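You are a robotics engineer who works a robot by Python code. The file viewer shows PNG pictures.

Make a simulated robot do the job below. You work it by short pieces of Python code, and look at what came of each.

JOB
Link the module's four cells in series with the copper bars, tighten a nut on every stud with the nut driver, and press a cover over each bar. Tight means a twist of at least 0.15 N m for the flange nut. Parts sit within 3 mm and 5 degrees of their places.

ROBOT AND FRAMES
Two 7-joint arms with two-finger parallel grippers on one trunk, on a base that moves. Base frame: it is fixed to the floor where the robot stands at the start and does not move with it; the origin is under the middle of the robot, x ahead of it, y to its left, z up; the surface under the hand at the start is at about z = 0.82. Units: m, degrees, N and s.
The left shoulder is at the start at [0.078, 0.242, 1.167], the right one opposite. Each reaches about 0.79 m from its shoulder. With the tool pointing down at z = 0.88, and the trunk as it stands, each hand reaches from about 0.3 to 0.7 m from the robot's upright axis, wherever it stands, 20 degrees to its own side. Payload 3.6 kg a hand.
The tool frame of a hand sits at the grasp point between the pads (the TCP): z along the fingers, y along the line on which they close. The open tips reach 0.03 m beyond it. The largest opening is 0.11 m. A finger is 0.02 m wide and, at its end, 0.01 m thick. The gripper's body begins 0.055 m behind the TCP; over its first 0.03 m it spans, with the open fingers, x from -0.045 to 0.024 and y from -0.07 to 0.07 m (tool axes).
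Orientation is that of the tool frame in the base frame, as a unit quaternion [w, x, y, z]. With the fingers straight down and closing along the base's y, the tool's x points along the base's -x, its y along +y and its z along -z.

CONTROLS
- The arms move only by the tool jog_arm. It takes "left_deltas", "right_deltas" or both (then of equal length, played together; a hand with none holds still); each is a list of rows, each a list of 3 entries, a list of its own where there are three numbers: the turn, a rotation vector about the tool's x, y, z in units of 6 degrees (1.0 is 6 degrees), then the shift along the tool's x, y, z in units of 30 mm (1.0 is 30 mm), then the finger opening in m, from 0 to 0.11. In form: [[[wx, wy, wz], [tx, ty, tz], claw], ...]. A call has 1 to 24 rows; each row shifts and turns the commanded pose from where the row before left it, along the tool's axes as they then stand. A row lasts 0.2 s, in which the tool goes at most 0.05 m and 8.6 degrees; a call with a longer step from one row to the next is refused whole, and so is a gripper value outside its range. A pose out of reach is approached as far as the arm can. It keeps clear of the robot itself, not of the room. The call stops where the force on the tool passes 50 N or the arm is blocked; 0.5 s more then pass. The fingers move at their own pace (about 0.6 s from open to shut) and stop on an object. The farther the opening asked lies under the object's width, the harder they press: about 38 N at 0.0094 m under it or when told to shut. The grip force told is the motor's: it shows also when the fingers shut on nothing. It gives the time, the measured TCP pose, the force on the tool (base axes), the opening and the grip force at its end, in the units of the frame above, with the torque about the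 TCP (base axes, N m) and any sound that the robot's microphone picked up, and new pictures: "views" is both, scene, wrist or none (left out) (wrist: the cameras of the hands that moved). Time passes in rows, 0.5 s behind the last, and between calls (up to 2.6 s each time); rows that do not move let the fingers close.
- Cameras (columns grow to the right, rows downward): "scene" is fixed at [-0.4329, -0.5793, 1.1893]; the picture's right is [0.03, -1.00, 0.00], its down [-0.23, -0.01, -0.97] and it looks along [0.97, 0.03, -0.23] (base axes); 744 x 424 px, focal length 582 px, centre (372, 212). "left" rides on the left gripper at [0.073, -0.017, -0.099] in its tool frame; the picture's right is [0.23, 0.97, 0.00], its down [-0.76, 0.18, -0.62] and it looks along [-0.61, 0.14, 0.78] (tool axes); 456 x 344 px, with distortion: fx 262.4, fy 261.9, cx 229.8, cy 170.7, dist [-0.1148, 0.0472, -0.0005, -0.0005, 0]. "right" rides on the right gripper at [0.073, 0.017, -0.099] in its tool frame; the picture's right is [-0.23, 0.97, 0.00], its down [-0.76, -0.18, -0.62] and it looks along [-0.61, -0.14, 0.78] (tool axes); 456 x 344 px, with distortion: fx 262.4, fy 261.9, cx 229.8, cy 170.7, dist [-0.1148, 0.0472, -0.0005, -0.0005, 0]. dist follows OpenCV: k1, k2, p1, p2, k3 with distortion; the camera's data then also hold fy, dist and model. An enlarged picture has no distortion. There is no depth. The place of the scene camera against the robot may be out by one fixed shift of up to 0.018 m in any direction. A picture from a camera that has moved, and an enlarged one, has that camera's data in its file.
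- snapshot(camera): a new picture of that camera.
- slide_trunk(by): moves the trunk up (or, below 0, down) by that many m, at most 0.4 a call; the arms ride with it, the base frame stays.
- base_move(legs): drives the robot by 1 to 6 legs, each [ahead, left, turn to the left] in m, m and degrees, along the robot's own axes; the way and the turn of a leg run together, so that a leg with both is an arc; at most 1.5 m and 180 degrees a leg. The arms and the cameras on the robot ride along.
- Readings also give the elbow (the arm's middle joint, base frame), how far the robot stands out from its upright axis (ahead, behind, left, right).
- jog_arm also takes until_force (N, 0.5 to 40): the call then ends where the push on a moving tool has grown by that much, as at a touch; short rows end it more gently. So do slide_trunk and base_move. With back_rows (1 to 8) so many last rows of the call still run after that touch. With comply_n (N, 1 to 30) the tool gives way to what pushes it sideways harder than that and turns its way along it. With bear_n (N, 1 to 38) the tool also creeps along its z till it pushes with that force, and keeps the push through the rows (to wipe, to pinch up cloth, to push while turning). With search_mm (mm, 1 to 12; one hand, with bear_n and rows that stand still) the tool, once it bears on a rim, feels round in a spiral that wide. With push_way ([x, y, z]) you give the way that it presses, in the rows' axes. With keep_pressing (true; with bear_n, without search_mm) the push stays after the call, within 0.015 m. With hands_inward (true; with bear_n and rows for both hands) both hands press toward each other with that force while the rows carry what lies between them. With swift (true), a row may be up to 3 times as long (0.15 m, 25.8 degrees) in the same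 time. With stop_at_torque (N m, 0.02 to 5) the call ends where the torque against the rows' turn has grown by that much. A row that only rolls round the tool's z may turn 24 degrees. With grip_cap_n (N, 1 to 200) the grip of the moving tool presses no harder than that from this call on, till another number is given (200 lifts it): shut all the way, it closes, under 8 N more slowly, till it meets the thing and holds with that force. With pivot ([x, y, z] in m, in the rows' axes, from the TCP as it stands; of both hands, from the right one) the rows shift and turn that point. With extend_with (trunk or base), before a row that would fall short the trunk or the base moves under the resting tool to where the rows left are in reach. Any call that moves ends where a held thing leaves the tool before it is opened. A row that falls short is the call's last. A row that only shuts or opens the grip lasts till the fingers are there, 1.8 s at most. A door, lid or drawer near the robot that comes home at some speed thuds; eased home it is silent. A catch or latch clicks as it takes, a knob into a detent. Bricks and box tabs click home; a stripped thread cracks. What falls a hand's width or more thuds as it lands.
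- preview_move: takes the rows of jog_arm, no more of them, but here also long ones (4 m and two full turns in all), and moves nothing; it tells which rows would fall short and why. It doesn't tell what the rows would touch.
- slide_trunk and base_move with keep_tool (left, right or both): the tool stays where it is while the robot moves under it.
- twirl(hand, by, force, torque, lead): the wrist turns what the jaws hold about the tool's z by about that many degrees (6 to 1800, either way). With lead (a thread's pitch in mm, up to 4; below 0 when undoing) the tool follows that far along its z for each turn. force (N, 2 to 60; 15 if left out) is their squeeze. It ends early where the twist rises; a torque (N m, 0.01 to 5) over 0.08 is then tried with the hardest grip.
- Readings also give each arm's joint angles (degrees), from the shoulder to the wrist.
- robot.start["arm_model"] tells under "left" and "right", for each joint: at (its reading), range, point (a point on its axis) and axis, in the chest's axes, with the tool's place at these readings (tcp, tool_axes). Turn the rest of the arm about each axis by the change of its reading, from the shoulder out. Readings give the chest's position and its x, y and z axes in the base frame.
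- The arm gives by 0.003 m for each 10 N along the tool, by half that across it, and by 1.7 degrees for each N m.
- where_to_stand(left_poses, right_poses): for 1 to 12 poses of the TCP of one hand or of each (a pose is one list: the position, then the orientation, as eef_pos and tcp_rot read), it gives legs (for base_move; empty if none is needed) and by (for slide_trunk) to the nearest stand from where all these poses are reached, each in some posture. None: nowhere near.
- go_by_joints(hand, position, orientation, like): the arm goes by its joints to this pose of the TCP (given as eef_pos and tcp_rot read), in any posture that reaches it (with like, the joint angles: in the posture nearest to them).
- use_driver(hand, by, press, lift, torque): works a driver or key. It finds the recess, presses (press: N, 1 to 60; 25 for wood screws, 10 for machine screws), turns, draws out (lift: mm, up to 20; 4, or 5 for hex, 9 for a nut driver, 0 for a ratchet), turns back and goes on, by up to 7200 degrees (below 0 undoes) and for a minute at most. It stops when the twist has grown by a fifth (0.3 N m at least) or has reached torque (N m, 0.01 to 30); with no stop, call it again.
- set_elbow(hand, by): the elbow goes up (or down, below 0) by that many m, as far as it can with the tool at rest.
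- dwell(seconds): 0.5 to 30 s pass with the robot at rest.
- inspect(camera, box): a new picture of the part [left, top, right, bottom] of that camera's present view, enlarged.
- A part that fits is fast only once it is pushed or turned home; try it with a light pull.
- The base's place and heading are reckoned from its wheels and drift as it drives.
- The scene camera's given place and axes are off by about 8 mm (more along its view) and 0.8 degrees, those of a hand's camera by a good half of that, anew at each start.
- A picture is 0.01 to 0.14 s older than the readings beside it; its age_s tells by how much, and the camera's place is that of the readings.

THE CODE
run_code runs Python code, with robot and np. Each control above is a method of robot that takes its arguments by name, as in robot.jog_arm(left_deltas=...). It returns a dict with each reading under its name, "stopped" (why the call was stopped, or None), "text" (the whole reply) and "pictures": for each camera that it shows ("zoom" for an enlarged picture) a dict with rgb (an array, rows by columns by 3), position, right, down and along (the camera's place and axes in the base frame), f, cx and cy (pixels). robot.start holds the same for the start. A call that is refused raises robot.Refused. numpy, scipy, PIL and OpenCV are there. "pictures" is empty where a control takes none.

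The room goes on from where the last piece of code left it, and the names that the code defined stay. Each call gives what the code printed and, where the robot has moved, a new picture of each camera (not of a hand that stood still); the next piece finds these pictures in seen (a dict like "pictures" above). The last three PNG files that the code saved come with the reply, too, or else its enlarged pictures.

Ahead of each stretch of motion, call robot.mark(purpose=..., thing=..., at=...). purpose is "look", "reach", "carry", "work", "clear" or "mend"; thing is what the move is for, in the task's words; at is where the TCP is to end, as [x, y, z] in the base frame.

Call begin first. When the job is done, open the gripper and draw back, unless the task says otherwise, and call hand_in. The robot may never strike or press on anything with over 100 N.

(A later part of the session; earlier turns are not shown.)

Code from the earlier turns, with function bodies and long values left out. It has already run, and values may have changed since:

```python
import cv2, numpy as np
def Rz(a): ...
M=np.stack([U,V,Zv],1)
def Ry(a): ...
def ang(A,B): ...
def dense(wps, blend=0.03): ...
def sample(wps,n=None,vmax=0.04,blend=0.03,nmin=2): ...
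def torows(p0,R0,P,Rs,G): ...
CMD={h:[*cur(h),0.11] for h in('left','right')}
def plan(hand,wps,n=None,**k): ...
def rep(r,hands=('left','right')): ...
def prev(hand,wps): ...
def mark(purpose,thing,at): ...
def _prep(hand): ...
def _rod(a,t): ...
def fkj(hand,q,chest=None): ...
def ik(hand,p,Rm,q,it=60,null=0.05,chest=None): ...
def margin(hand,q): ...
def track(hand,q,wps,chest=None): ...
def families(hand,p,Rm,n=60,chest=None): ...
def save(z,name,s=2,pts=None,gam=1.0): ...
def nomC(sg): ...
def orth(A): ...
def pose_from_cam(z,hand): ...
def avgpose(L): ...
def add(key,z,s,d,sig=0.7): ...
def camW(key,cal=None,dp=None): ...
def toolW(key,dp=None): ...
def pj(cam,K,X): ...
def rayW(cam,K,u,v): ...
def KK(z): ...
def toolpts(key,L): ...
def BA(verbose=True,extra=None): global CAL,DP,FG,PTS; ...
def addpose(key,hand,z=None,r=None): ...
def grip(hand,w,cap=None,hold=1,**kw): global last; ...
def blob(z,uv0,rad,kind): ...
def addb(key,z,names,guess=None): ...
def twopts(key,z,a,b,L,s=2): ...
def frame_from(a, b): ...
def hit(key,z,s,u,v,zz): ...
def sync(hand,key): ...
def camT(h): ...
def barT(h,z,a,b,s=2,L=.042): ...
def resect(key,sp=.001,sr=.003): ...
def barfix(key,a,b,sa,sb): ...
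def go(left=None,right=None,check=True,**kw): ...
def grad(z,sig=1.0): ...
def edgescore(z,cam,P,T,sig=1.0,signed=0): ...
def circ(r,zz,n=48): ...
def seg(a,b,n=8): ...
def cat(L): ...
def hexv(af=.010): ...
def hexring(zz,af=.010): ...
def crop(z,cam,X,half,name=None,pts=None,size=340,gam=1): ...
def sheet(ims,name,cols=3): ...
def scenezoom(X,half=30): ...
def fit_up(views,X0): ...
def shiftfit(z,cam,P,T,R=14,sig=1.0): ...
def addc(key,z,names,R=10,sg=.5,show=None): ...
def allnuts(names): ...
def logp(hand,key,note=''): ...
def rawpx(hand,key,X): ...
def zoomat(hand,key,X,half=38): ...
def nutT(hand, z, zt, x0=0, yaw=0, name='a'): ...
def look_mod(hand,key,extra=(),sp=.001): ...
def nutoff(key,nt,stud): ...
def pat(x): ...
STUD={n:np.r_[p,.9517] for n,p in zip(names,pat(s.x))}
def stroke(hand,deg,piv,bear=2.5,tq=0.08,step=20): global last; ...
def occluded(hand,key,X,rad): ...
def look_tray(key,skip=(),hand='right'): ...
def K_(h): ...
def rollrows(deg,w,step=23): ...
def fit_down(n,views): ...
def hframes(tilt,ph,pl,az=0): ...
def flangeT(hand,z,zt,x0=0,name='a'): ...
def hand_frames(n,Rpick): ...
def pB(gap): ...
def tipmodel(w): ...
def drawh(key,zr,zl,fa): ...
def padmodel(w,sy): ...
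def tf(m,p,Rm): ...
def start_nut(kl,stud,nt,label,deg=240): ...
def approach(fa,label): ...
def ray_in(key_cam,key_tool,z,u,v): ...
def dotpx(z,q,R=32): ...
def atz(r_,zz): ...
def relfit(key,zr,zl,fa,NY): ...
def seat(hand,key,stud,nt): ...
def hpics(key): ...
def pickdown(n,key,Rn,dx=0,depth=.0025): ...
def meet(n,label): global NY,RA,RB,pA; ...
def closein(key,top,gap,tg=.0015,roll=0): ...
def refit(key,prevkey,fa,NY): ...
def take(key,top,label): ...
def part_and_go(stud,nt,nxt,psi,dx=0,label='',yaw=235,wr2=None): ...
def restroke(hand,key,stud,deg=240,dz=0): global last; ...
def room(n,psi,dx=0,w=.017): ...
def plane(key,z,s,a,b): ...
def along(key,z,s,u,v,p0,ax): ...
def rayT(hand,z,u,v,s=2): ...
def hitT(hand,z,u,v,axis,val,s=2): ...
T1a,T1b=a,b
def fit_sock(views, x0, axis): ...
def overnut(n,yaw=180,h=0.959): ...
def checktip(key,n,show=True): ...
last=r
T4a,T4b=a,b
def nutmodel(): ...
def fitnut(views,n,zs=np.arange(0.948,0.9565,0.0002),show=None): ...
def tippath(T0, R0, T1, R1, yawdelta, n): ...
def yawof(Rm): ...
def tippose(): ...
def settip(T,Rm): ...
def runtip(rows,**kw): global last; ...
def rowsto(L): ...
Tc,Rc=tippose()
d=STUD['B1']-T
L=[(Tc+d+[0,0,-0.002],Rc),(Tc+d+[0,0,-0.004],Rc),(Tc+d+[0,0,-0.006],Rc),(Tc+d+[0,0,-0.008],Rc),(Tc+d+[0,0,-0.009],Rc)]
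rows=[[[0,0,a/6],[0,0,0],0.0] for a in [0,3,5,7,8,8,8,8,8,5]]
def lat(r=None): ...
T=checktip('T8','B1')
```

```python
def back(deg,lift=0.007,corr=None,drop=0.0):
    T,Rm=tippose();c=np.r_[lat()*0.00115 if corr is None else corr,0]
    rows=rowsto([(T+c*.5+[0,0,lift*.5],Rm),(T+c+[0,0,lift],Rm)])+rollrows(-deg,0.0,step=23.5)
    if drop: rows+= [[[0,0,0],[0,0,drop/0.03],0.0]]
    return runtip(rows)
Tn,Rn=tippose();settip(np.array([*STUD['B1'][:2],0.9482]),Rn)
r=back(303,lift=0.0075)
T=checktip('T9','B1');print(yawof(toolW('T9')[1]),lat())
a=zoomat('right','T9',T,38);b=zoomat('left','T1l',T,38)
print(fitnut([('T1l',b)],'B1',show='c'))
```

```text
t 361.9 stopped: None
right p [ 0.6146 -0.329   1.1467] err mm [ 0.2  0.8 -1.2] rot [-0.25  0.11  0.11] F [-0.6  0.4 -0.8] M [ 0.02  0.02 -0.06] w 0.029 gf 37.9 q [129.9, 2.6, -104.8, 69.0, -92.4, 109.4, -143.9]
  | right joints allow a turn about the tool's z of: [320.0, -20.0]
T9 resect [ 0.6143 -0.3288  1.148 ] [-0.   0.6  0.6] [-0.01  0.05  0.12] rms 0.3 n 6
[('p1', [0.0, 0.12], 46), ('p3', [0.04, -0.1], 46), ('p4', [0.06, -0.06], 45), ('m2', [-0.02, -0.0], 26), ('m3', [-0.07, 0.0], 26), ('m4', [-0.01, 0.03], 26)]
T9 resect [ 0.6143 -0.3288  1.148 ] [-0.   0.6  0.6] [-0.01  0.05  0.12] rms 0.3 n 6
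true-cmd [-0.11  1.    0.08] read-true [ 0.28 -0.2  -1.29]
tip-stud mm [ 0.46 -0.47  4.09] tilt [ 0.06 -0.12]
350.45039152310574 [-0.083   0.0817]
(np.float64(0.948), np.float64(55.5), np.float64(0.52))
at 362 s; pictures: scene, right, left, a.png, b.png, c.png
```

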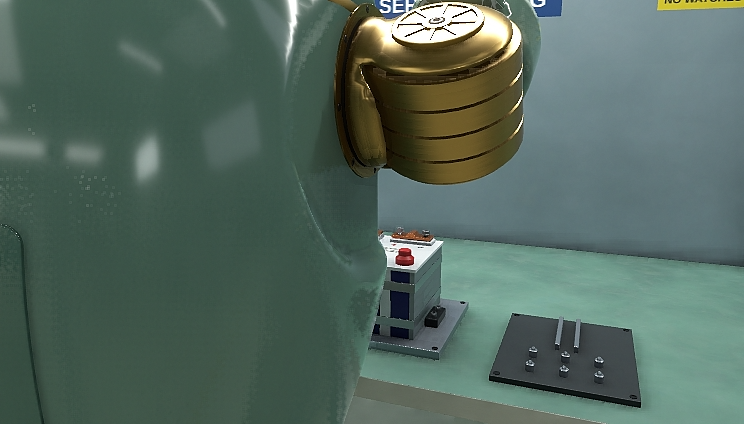

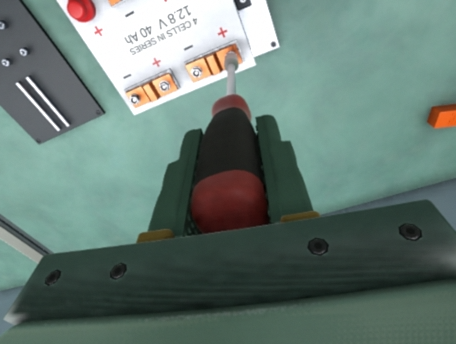

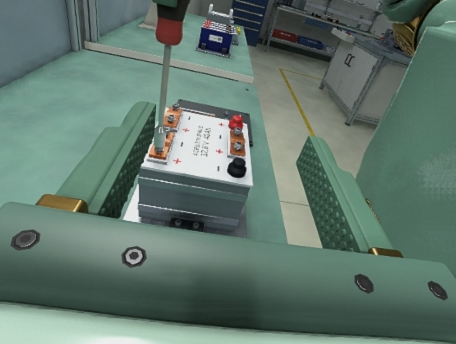

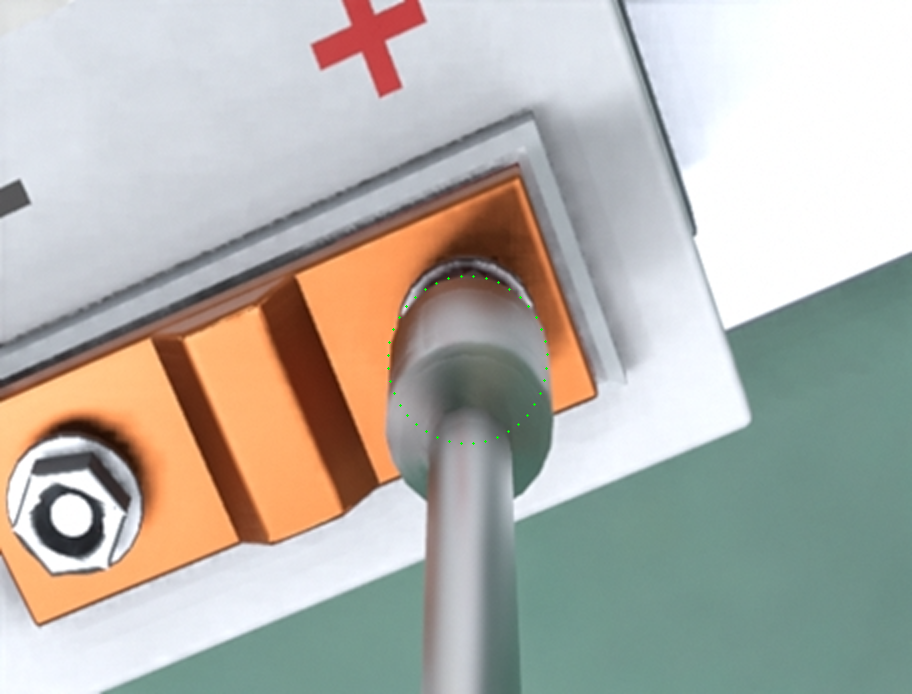

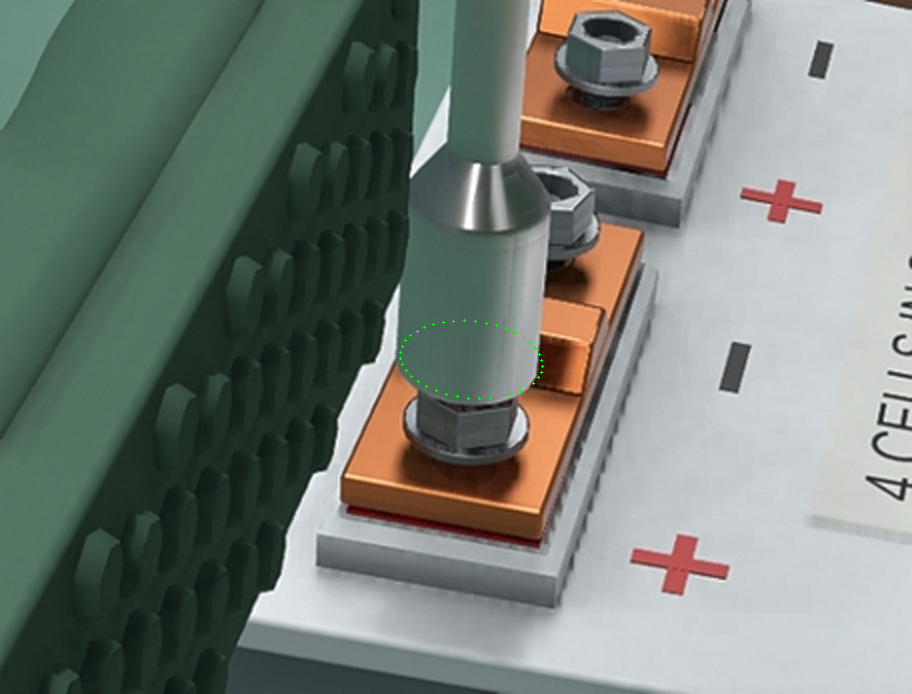

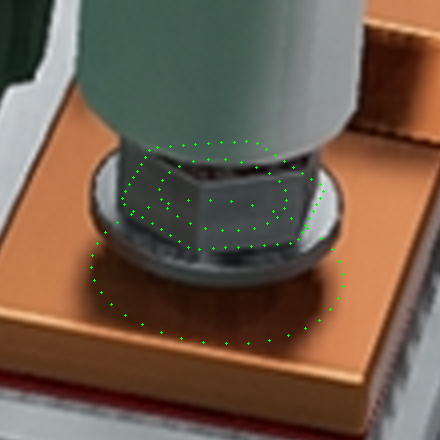

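```python
def turn(total,pre=0.0,corr=None,bear=5,tq=0.3,h=0.0015):
    T,Rm=tippose();c=np.zeros(3) if corr is None else np.r_[corr,0]
    rows=rowsto([(T+c+[0,0,-h],Rz(pre)@Rm)])+[[[0,0,0],[0,0,0],0.0]]
    lead=[2,4,7,12];rest=total-sum(lead)
    n=int(np.ceil((rest-10)/22));rows+=[[[0,0,a/6],[0,0,0],0.0] for a in lead+[(rest-10)/n]*n+[10]]
    return runtip(rows,bear_n=bear,stop_at_torque=tq)
def sideview(n,name='b',T=None):
    b=zoomat('left','T1l',STUD[n],38);save(b,name,2);return b
r=turn(310,pre=5,corr=(STUD['B1']-T)[:2]*0.8)
print(lat());b=sideview('B1')
```

```text
t 366.3 stopped: None
right p [ 0.6127 -0.329   1.1387] err mm [-1.2  0.8 -7.7] rot [ 0.15 -0.17 -0.16] F [0.9 1.1 6.9] M [ 0.03 -0.01  0.01] w 0.029 gf 38.2 q [125.7, 4.1, -99.2, 70.9, -99.8, 112.3, 162.7]
  | right joints allow a turn about the tool's z of: [10.0, -330.0]
[0.0479 0.1816]
at 366 s; pictures: scene, right, left, b.png
```

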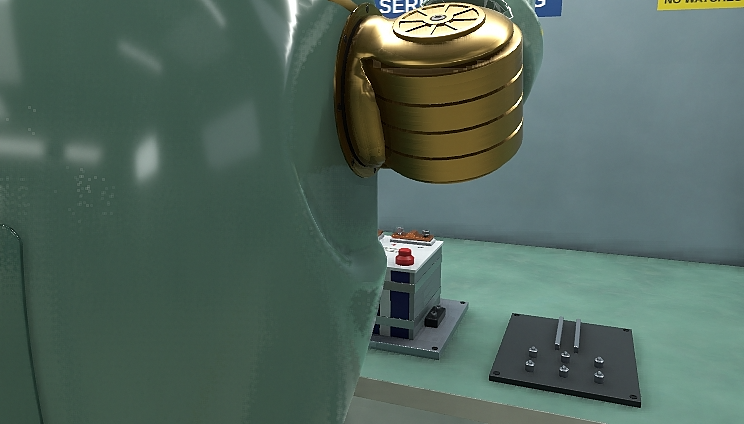

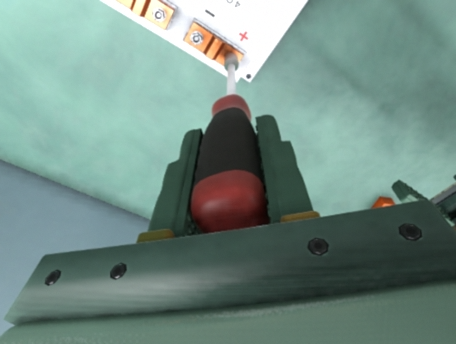

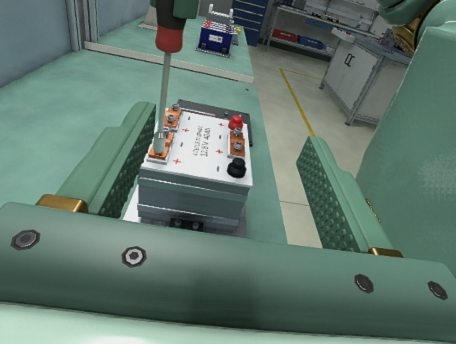

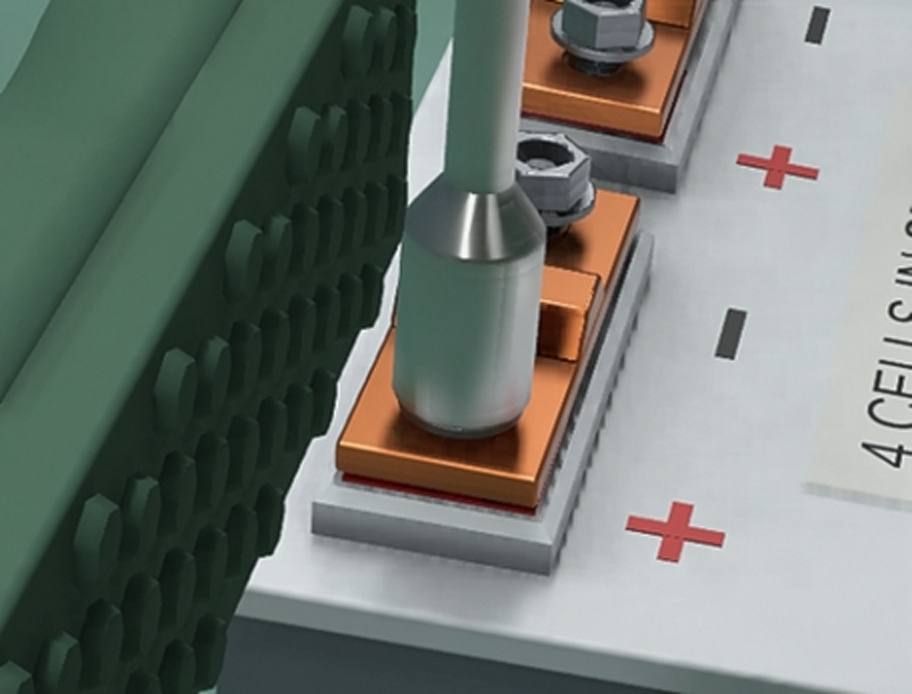

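```python
def front(m,key,X,frac=0.45):
    c=camW(key)[0]-X;c[2]=0;c/=np.linalg.norm(c);P,T_=m;rad=P.copy();rad[:,2]=0;k=(rad@c)/np.linalg.norm(rad,axis=1)>frac;return P[k],T_[k]
def scan(z,key,X,m,zs,sig=1.0):
    return np.array([edgescore(z,camW(key),*tf(front(m,key,X),np.array([X[0],X[1],zz]),np.eye(3)),sig) for zz in zs])
X1=x0=np.array([0.613,-0.3286,0.9733])
zs=np.arange(0.965,1.0,0.0001)
for rr in (0.0075,):
    s=scan(T1b,'T1l',X1,circ(rr,0,72),zs)
    k=[i for i in range(1,len(s)-1) if s[i]>s[i-1] and s[i]>s[i+1]];k.sort(key=lambda i:-s[i]);print(rr,[(round(zs[i]-0.9733,4),round(s[i],2)) for i in k[:5]])
zs=np.arange(0.94,0.975,0.0001)
for rr in (0.0075,0.0069):
    s=scan(b,'T1l',STUD['B1'],circ(rr,0,72),zs)
    k=[i for i in range(1,len(s)-1) if s[i]>s[i-1] and s[i]>s[i+1]];k.sort(key=lambda i:-s[i]);print(rr,[(round(zs[i],4),round(s[i],2)) for i in k[:6]])
s=scan(T4b,'T1l',STUD['B1'],circ(0.0069,0,72),zs)
k=[i for i in range(1,len(s)-1) if s[i]>s[i-1] and s[i]>s[i+1]];k.sort(key=lambda i:-s[i]);print('T4',[(round(zs[i],4),round(s[i],2)) for i in k[:6]])
c=zoomat('left','T1l',STUD['B1']-[0,0,.003],20)
P=np.vstack([tf(front(circ(.0069,0,40),'T1l',STUD['B1'],0.0),np.array([*STUD['B1'][:2],zz]),np.eye(3))[0] for zz in (0.9436,)])
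save(c,'a',2,pj(camW('T1l'),KK(c),P))
```

```text
0.0075 [(np.float64(-0.0), np.float64(1.12)), (np.float64(0.022), np.float64(0.65)), (np.float64(-0.0026), np.float64(0.64)), (np.float64(-0.0076), np.float64(0.49)), (np.float64(-0.0082), np.float64(0.38))]
0.0075 [(np.float64(0.9418), np.float64(0.9)), (np.float64(0.9416), np.float64(0.89)), (np.float64(0.9424), np.float64(0.81)), (np.float64(0.947), np.float64(0.76)), (np.float64(0.9692), np.float64(0.66)), (np.float64(0.9458), np.float64(0.58))]
0.0069 [(np.float64(0.9412), np.float64(0.91)), (np.float64(0.9414), np.float64(0.9)), (np.float64(0.942), np.float64(0.82)), (np.float64(0.9466), np.float64(0.81)), (np.float64(0.9687), np.float64(0.68)), (np.float64(0.9435), np.float64(0.42))]
T4 [(np.float64(0.9477), np.float64(0.93)), (np.float64(0.942), np.float64(0.82)), (np.float64(0.9427), np.float64(0.8)), (np.float64(0.9492), np.float64(0.77)), (np.float64(0.955), np.float64(0.75)), (np.float64(0.9503), np.float64(0.72))]
at 366 s; pictures: a.png
```

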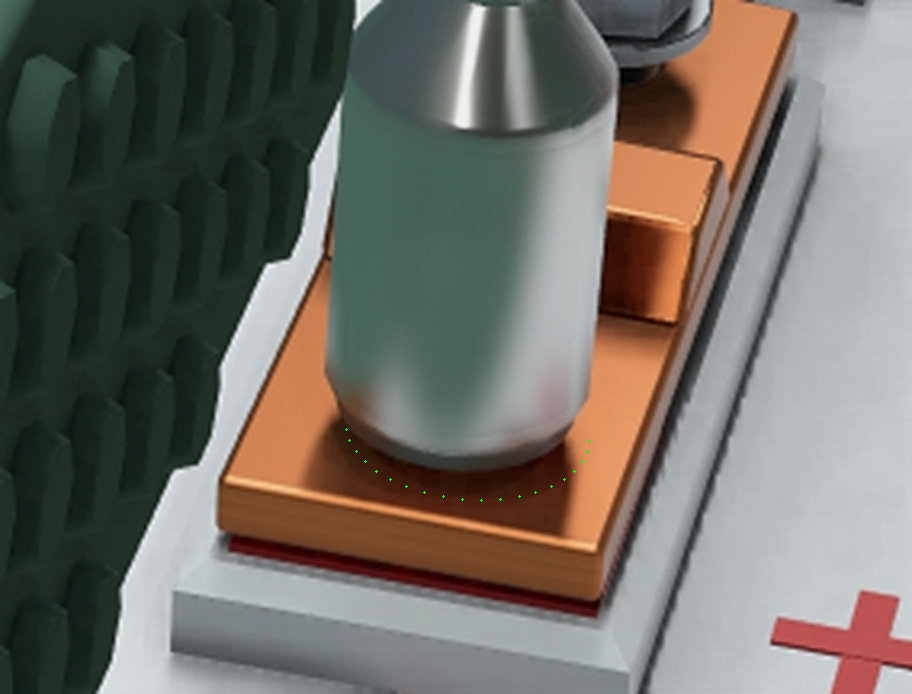

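```python
def sockz(n,name=None,lo=0.9435,hi=0.957):
    X=STUD[n];z=zoomat('left','T1l',X+[0,0,.006],30)
    zs=np.arange(lo,hi,0.00005)
    m=circ(0.0075,0,72)
    s=scan(z,'T1l',X,m,zs+0.022)
    # the bright streaks on the cone end at its lower edge: weigh the front part
    zz=zs[np.argmax(s)]
    if name:
        P=np.vstack([tf(front(circ(.0075,0,40),'T1l',X,0.3),np.array([X[0],X[1],h]),np.eye(3))[0] for h in (zz,zz+.022)]+[tf(front(circ(.0068,0,40),'T1l',X,0.3),np.array([X[0],X[1],.9436]),np.eye(3))[0]])
        save(z,name,2,pj(camW('T1l'),KK(z),P))
    return round(zz,5),round(s.max(),2)
KN=[10]
def newkey(): KN[0]+=1;return 'T%d'%KN[0]
def j7(): return last['right_joint angles'][6]
def rewind(n,zs,deg=307):
    Tn,Rn=tippose();settip(np.array([*STUD[n][:2],zs]),Rn)
    back(deg,lift=0.0078)
    return checktip(newkey(),n,show=False)
def cycle(n,zs,name=None):
    T=rewind(n,zs)
    r=turn(min(307,163-j7()),corr=(STUD[n]-T)[:2]*0.8,tq=0.12,h=max(0.0,T[2]-zs-0.0062))
    z2=sockz(n,name);print('>>> socket z',z2,'lat',lat().round(2))
    return r,z2[0]
print(sockz('B1'))
zs=0.9472
for i in range(2):
    r,z2=cycle('B1',zs,'ab'[i])
    if r['stopped'] or not(-0.0012<z2-zs<-0.0004):break
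    zs=z2
```

```text
(np.float64(0.9472), np.float64(0.64))
t 370.1 stopped: None
right p [ 0.6142 -0.3295  1.1447] err mm [ 0.5 -0.9 -2.5] rot [0.2  0.15 0.12] F [-0.3 -0.1 -0.6] M [0.02 0.03 0.02] w 0.029 gf 38.5 q [129.9, 3.1, -105.2, 69.7, -91.5, 108.5, -145.6]
  | right joints allow a turn about the tool's z of: [320.0, -20.0]
T11 resect [ 0.6139 -0.3301  1.1458] [ 0.4 -0.4  0.1] [-0.05 -0.    0.14] rms 0.31 n 6
[('p1', [-0.02, 0.08], 45), ('p3', [0.08, -0.09], 46), ('p4', [0.03, -0.02], 45), ('m2', [-0.01, 0.06], 26), ('m3', [-0.08, 0.05], 26), ('m4', [0.02, -0.07], 26)]
T11 resect [ 0.6139 -0.3301  1.1458] [ 0.4 -0.4  0.1] [-0.05 -0.    0.14] rms 0.3 n 6
true-cmd [ 0.2  -1.46 -1.43] read-true [ 0.27  0.53 -1.07]
tip-stud mm [-0.02 -1.1   1.87] tilt [0.04 0.08]
t 374.6 stopped: None
right p [ 0.6132 -0.3282  1.1393] err mm [-0.4 -0.1 -7.7] rot [-0.29  0.1  -0.05] F [-0.3 -1.3  4.6] M [-0.12  0.05  0.  ] w 0.029 gf 37.7 q [126.9, 3.2, -101.5, 69.9, -97.1, 111.3, 161.9]
  | right joints allow a turn about the tool's z of: [10.0, -330.0]
>>> socket z (np.float64(0.9464), np.float64(0.62)) lat [-0.27 -0.64]
t 378.4 stopped: None
right p [ 0.6146 -0.3286  1.1449] err mm [ 1.3  0.9 -1.5] rot [-0.05  0.35  0.25] F [-0.9 -0.3 -1.8] M [ 0.   -0.04 -0.01] w 0.029 gf 38.3 q [130.1, 2.6, -105.5, 69.2, -91.1, 108.5, -145.9]
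  | right joints allow a turn about the tool's z of: [320.0, -20.0]
T12 resect [ 0.6139 -0.329   1.1459] [0.3 0.2 0.3] [-0.01  0.03  0.15] rms 0.31 n 6
[('p1', [-0.03, 0.12], 46), ('p3', [0.09, -0.1], 46), ('p4', [0.03, -0.04], 46), ('m2', [-0.01, 0.05], 26), ('m3', [-0.07, 0.01], 26), ('m4', [0.01, -0.05], 26)]
T12 resect [ 0.6139 -0.329   1.1459] [0.3 0.2 0.3] [-0.01  0.03  0.15] rms 0.31 n 6
true-cmd [ 0.62  0.56 -0.52] read-true [ 0.66  0.34 -0.98]
tip-stud mm [-0.3  -0.23  1.98] tilt [-0.06  0.01]
t 382.9 stopped: None
right p [ 0.6131 -0.3292  1.1385] err mm [-0.3  0.5 -6.8] rot [-0.19  0.16  0.2 ] F [0.1 0.6 3.1] M [0.01 0.   0.03] w 0.029 gf 37.9 q [127.3, 3.3, -102.2, 70.1, -96.1, 110.4, 162.0]
  | right joints allow a turn about the tool's z of: [10.0, -330.0]
>>> socket z (np.float64(0.94555), np.float64(0.62)) lat [-0.02  0.05]
at 383 s; pictures: scene, a.png, b.png
```

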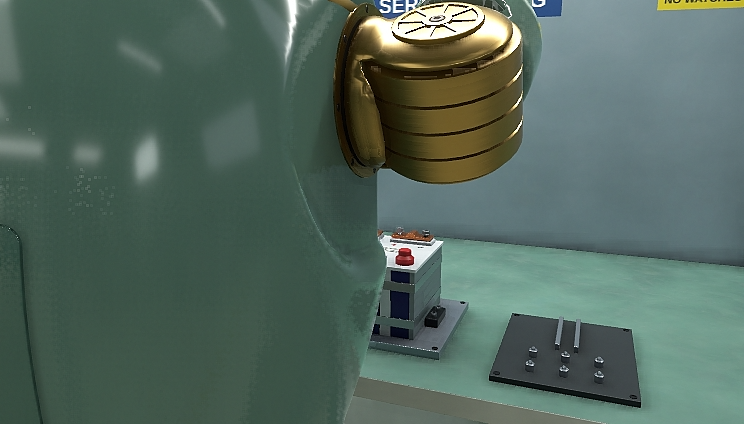

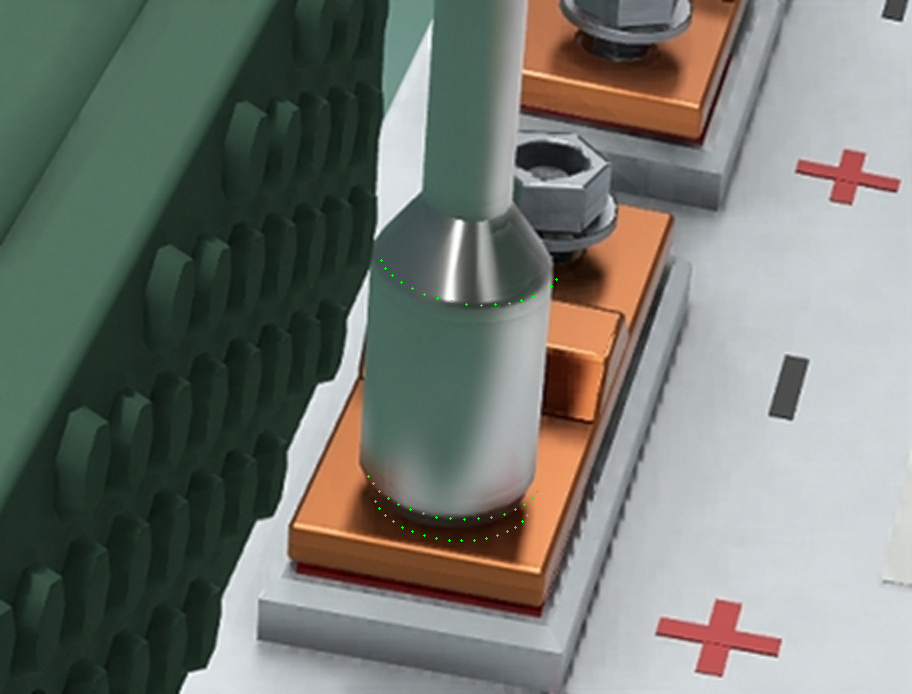

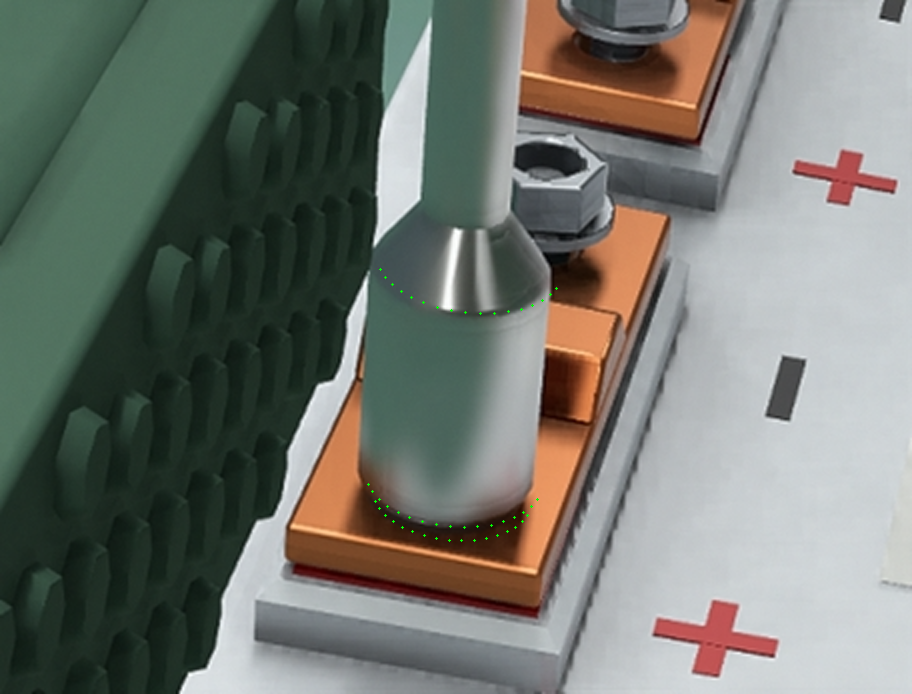

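```python
import io,contextlib
def relook():
    with contextlib.redirect_stdout(io.StringIO()) as f:
        CMD['left'][0]=toolW('T1l')[0].copy();CMD['left'][1]=toolW('T1l')[1].copy()
        look_mod('left','T1l',sp=.0015)
    L=[l for l in f.getvalue().split('\n') if 'resect' in l];print(L[-1])
relook();print(sockz('B1'))
zs=sockz('B1')[0]
T=rewind('B1',zs)
def turn2(angles,corr=None,h=0.0,bear=5,tq=0.1,first=True):
    T,Rm=tippose();c=np.zeros(3) if corr is None else np.r_[corr,0]
    rows=(rowsto([(T+c+[0,0,-h],Rm)])+[[[0,0,0],[0,0,0],0.0]]) if first else []
    rows+=[[[0,0,a/6],[0,0,0],0.0] for a in angles]
    return runtip(rows,bear_n=bear,stop_at_torque=tq)
j0=j7()
r=turn2([2,4,7,12,20,20,20,16,12,10]+[8]*12,corr=(STUD['B1']-T)[:2]*0.8,h=max(0.0,T[2]-zs-0.0062),tq=0.1)
print('turned',j7()-j0);relook();print(sockz('B1','a'))
```

```text
T1l resect [ 0.5494 -0.1398  1.0795] [-0.6 -0.  -0.4] [ 0.04  0.01 -0.  ] rms 0.25 n 8
(np.float64(0.94545), np.float64(0.61))
t 386.7 stopped: None
right p [ 0.615  -0.3299  1.1437] err mm [ 1.4 -1.1 -1.8] rot [ 0.33 -0.07  0.25] F [ 0.3 -1.1 -0.9] M [ 0.02 -0.03 -0.03] w 0.029 gf 38.5 q [130.1, 3.2, -105.5, 70.2, -91.0, 107.7, -145.1]
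  | right joints allow a turn about the tool's z of: [320.0, -20.0]
T13 resect [ 0.6139 -0.3299  1.1443] [ 0.2 -0.1 -0.2] [-0.01  0.01  0.17] rms 0.28 n 6
[('p1', [-0.04, 0.07], 46), ('p3', [0.09, -0.06], 47), ('p4', [0.06, -0.03], 46), ('m2', [-0.02, 0.03], 26), ('m3', [-0.07, 0.05], 26), ('m4', [-0.0, -0.07], 26)]
T13 resect [ 0.6139 -0.3299  1.1443] [ 0.2 -0.1 -0.2] [-0.01  0.01  0.17] rms 0.29 n 6
true-cmd [ 0.33 -1.19 -1.2 ] read-true [ 1.07  0.07 -0.6 ]
tip-stud mm [ 0.27 -0.7   0.4 ] tilt [0.11 0.16]
t 389.0 stopped: stopped in row 8 (right hand): the torque grew by the amount asked; the commanded pose is now the measured one
right p [ 0.6147 -0.329   1.1382] err mm [ 1.1 -0.1 -6.9] rot [  0.19   0.05 171.13] F [ 0.8 -0.6 -1. ] M [0.04 0.03 0.01] w 0.029 gf 37.7 q [129.4, 2.7, -105.6, 69.6, -91.4, 107.8, -97.3]
  | right joints allow a turn about the tool's z of: [270.0, -70.0]
  | stopped in row 8 (right hand): the torque grew by the amount asked; the commanded pose is now the measured one
turned 47.8
T1l resect [ 0.5499 -0.1399  1.0795] [-0.1  0.1 -0.6] [ 0.05  0.02 -0.  ] rms 0.26 n 8
(np.float64(0.94665), np.float64(0.6))
at 389 s; pictures: scene, right, left, a.png
```

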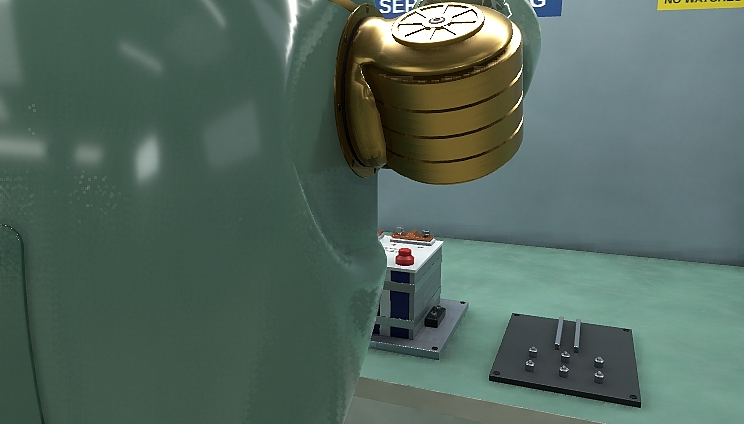

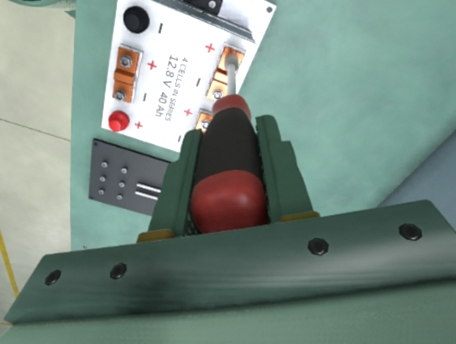

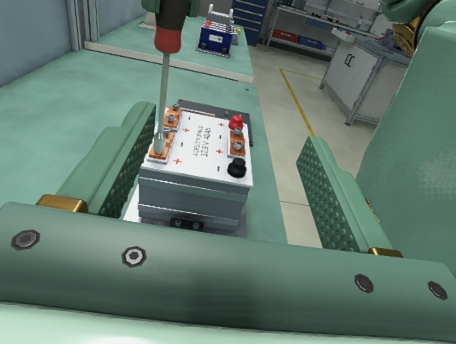

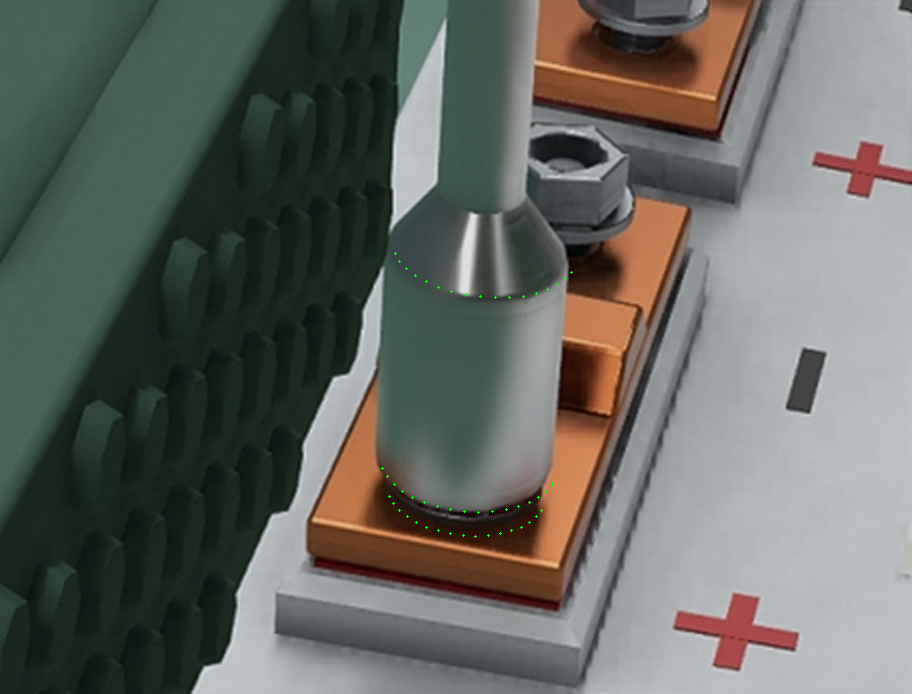

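```python
c=zoomat('left','T1l',STUD['B1']-[0,0,.006],14)
P=np.vstack([tf(front(circ(.0068,0,24),'T1l',STUD['B1'],0.0),np.array([*STUD['B1'][:2],zz]),np.eye(3))[0] for zz in (0.9436,)])
save(c,'a',2,pj(camW('T1l'),KK(c),P),gam=0.55)
c=zoomat('right',('T%d'%KN[0]),STUD['B1'],38)
print(last['text'])
```

```text
t: 389.0
left_eef_pos: [0.4742, -0.3113, 1.0808]
left_tcp_rot: [-0.574, -0.412, 0.576, -0.411]
left_wrist_force: [-0.2, -0.4, -0.4]
left_moment: [0.0, 0.01, -0.01]
left_grip_width: 0.0806
left_finger_force: 0.0
left_joint angles: [81.1, 73.4, -84.7, 108.0, -19.3, 64.3, -119.5]
left_elbow: [0.3483, 0.0859, 1.1354]
right_eef_pos: [0.475, -0.5104, 1.1382]
right_tcp_rot: [-0.002, 0.605, 0.796, -0.001]
right_wrist_force: [0.6, -0.8, -1.0]
right_moment: [0.05, 0.01, 0.01]
right_grip_width: 0.029
right_finger_force: 37.7
right_joint angles: [129.4, 2.7, -105.6, 69.6, -91.4, 107.8, -97.3]
right_elbow: [0.2487, -0.69, 1.3204]
right joints allow a turn about the tool's z of: [270.0, -70.0]
trunk travel left (down, up): [-0.286, 0.478]
robot x, y, heading: [-0.0084, -0.353, -19.3]
stands out: [0.568, 0.301, 0.599, 0.303]
chest position: [0.0474, -0.374, 1.1712]
chest axes: [[0.9301, -0.33, -0.1614], [0.3343, 0.9425, -0.0001], [0.1522, -0.0538, 0.9869]]
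stopped in row 8 (right hand): the torque grew by the amount asked; the commanded pose is now the measured one
at 389 s; pictures: a.png
```

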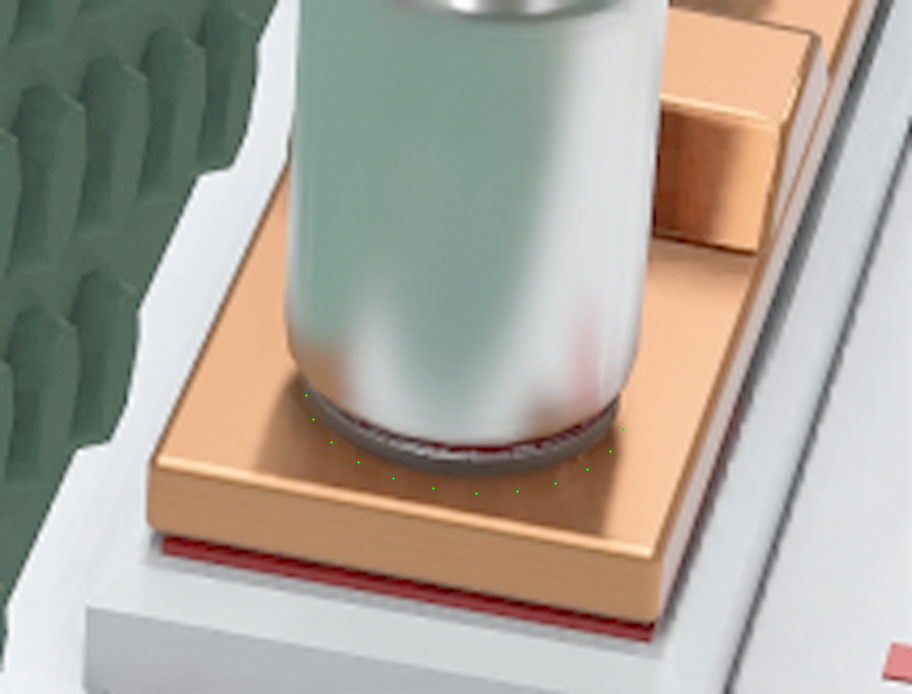

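```python
j0=j7()
r=turn2([0,1.5]+[2.5]*20,first=False,tq=0.3,bear=6)
print('turned',j7()-j0);relook();print(sockz('B1'))
c=zoomat('left','T1l',STUD['B1']-[0,0,.006],14);save(c,'a',2,pj(camW('T1l'),KK(c),P),gam=0.55)
```

```text
t 393.9 stopped: None
right p [ 0.6147 -0.3288  1.1373] err mm [-0.4  0.4 -0.9] rot [-0.05 -0.01  0.39] F [-0.4 -0.   5.5] M [-0.01  0.03  0.16] w 0.029 gf 38.4 q [129.1, 2.7, -105.3, 69.6, -91.8, 108.0, -46.0]
  | right joints allow a turn about the tool's z of: [220.0, -120.0]
turned 51.3
T1l resect [ 0.5495 -0.1401  1.0797] [-0.5 -0.  -0.4] [0.04 0.02 0.02] rms 0.23 n 8
(np.float64(0.9457), np.float64(0.61))
at 394 s; pictures: scene, right, left, a.png
```

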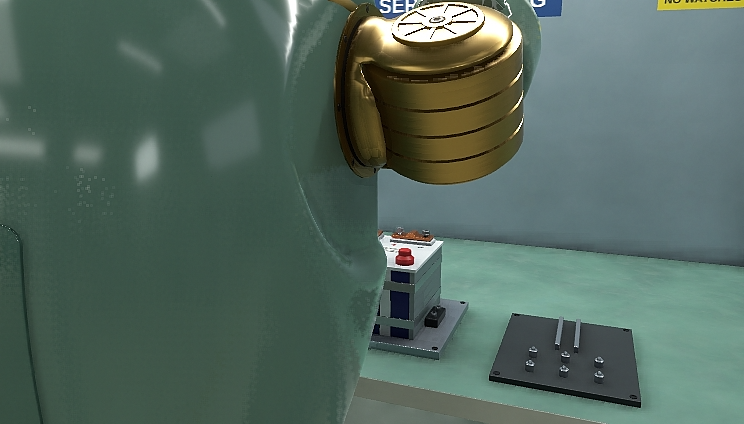

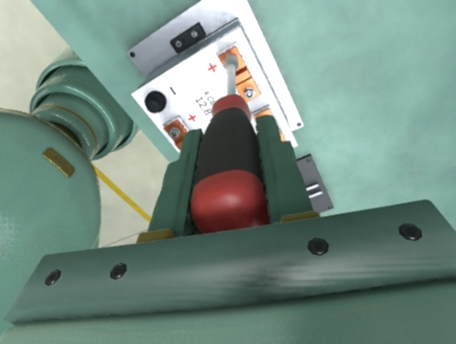

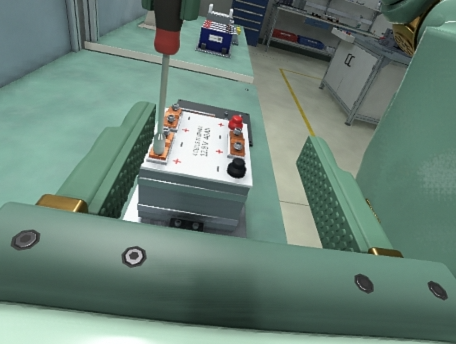

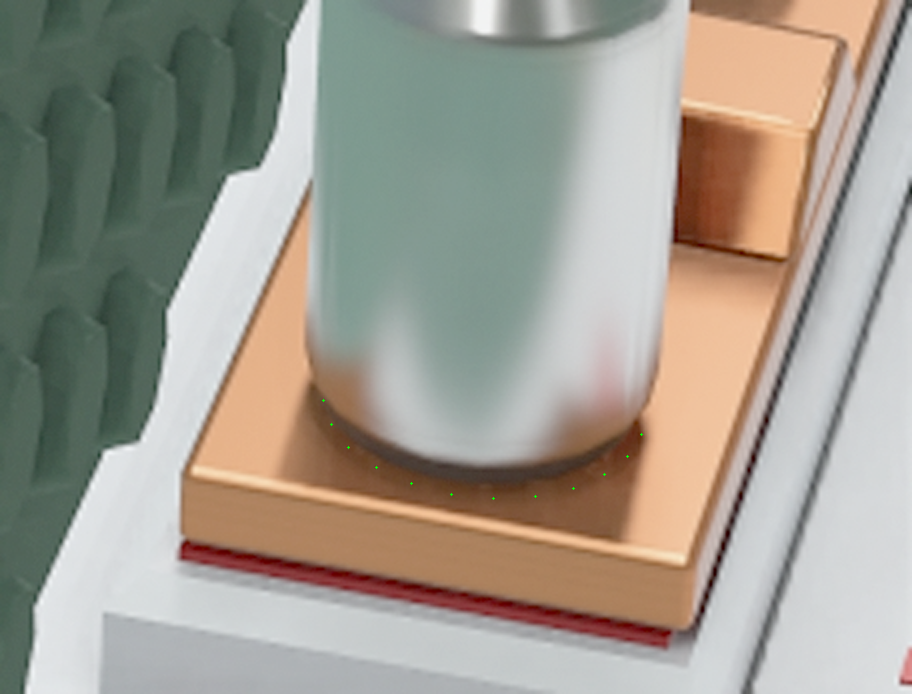

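```python
def tz(): return float(last['right_moment'][2])
j0=j7()
r=turn2([1.5]+[2.5]*8+[0,0],first=False,tq=0.16,bear=6)
print('turned',j7()-j0,tz());print(r['text'])
```

```text
t 398.2 stopped: None
right p [ 0.615  -0.328   1.1377] err mm [-0.1  1.4 -0.5] rot [-0.   -0.    0.47] F [-0.4 -0.4  5.3] M [-0.06  0.03  0.15] w 0.029 gf 38.2 q [128.9, 2.4, -105.3, 69.0, -92.0, 108.4, -25.1]
  | right joints allow a turn about the tool's z of: [200.0, -140.0]
turned 20.9 0.15
t: 398.2
left_eef_pos: [0.4737, -0.3111, 1.081]
left_tcp_rot: [-0.574, -0.412, 0.577, -0.41]
left_wrist_force: [0.0, 0.8, -0.2]
left_mean force: [-0.18, -0.22, 0.17]
left_moment: [-0.01, 0.0, -0.01]
left_grip_width: 0.0806
left_finger_force: 0.0
left_joint angles: [81.1, 73.4, -84.7, 108.0, -19.3, 64.3, -119.5]
left_elbow: [0.3483, 0.0859, 1.1354]
right_eef_pos: [0.4756, -0.5095, 1.1377]
right_tcp_rot: [-0.001, 0.959, 0.284, -0.002]
right_wrist_force: [-0.5, -0.3, 5.3]
right_mean force: [-0.52, -0.22, 5.66]
right_moment: [-0.05, 0.05, 0.15]
right_grip_width: 0.029
right_finger_force: 38.2
right_joint angles: [128.9, 2.4, -105.3, 69.0, -92.0, 108.4, -25.1]
right_elbow: [0.2514, -0.6888, 1.316]
right joints allow a turn about the tool's z of: [200.0, -140.0]
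trunk travel left (down, up): [-0.286, 0.478]
robot x, y, heading: [-0.0085, -0.353, -19.3]
stands out: [0.593, 0.301, 0.599, 0.303]
chest position: [0.0469, -0.3738, 1.1713]
chest axes: [[0.9302, -0.33, -0.1609], [0.3343, 0.9425, -0.0001], [0.1517, -0.0537, 0.987]]
at 398 s; pictures: scene, right
```

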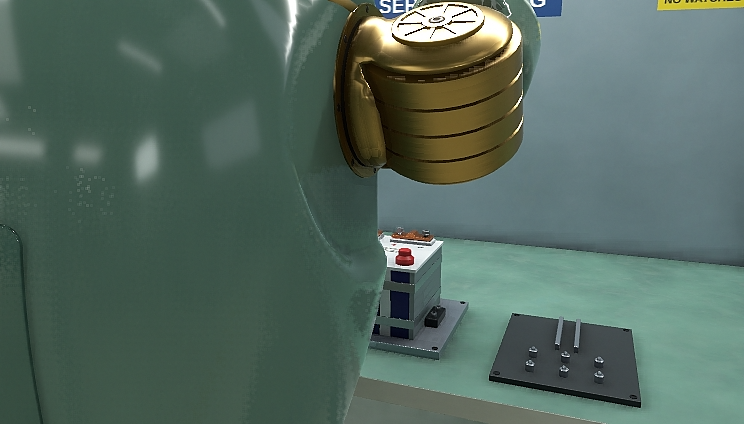

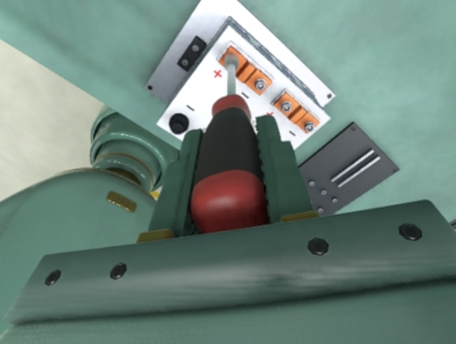

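```python
r=robot.snapshot(camera='left');print(r.keys());print(r['text'][:300])
relook();print(sockz('B1'))
c=zoomat('left','T1l',STUD['B1']-[0,0,.006],14);save(c,'a',2,pj(camW('T1l'),KK(c),P),gam=0.55)
T=checktip(newkey(),'B1',show=False)
c=zoomat('right',('T%d'%KN[0]),(STUD['B1']+STUD['B2'])/2,50);save(c,'b',2)
```

```text
dict_keys(['stopped', 'text', 'taken', 'pictures'])
taken
T1l resect [ 0.5495 -0.14    1.0798] [-0.3  0.1 -0.5] [0.01 0.02 0.01] rms 0.23 n 8
(np.float64(0.94575), np.float64(0.6))
T14 resect [ 0.6155 -0.3287  1.1383] [0.5 0.4 0.3] [ 0.07 -0.03  0.2 ] rms 0.32 n 3
[('p4', [0.05, -0.05], 45), ('m1', [0.06, 0.02], 26), ('m3', 'area', 49), ('m4', [-0.14, 0.02], 26)]
T14 resect [ 0.6155 -0.3287  1.1383] [0.5 0.4 0.3] [ 0.07 -0.03  0.2 ] rms 0.31 n 3
true-cmd [0.49 0.71 0.09] read-true [-0.55  0.71 -0.59]
tip-stud mm [-0.01  0.22 -5.62] tilt [-0.25 -0.03]
at 398 s; pictures: a.png, b.png
```

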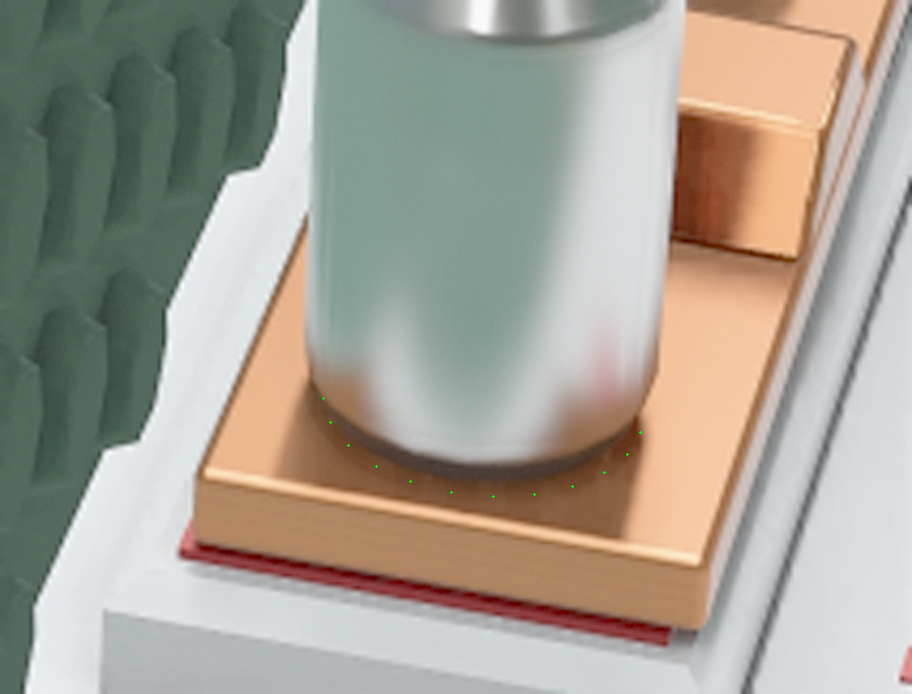

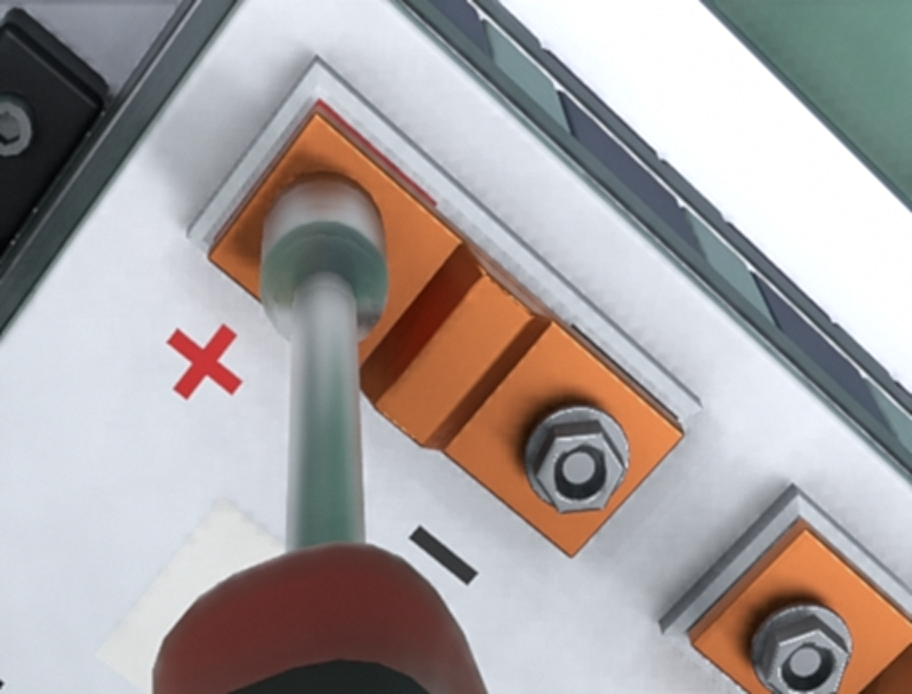

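```python
j0=j7()
r=turn2([2]+[4]*10+[3],first=False,tq=0.18,bear=6)
print('turned',j7()-j0,tz())
relook();print(sockz('B1'))
c=zoomat('left','T1l',STUD['B1']-[0,0,.006],14);save(c,'a',2,pj(camW('T1l'),KK(c),P),gam=0.55)
```

```text
t 399.4 stopped: stopped in row 3 (right hand): the torque grew by the amount asked; the commanded pose is now the measured one
right p [ 0.6152 -0.3278  1.1378] err mm [ 0.3  1.9 -0.4] rot [ 0.05  0.11 41.18] F [-0.4  0.4 -1.3] M [-0.02 -0.01 -0.03] w 0.029 gf 37.8 q [129.0, 2.5, -105.3, 69.1, -92.0, 108.4, -20.7]
  | right joints allow a turn about the tool's z of: [190.0, -150.0]
  | stopped in row 3 (right hand): the torque grew by the amount asked; the commanded pose is now the measured one
turned 4.400000000000002 -0.03
T1l resect [ 0.55   -0.1398  1.0795] [-0.   0.2 -0.7] [0.04 0.01 0.  ] rms 0.25 n 8
(np.float64(0.94595), np.float64(0.6))
at 399 s; pictures: scene, right, left, a.png
```

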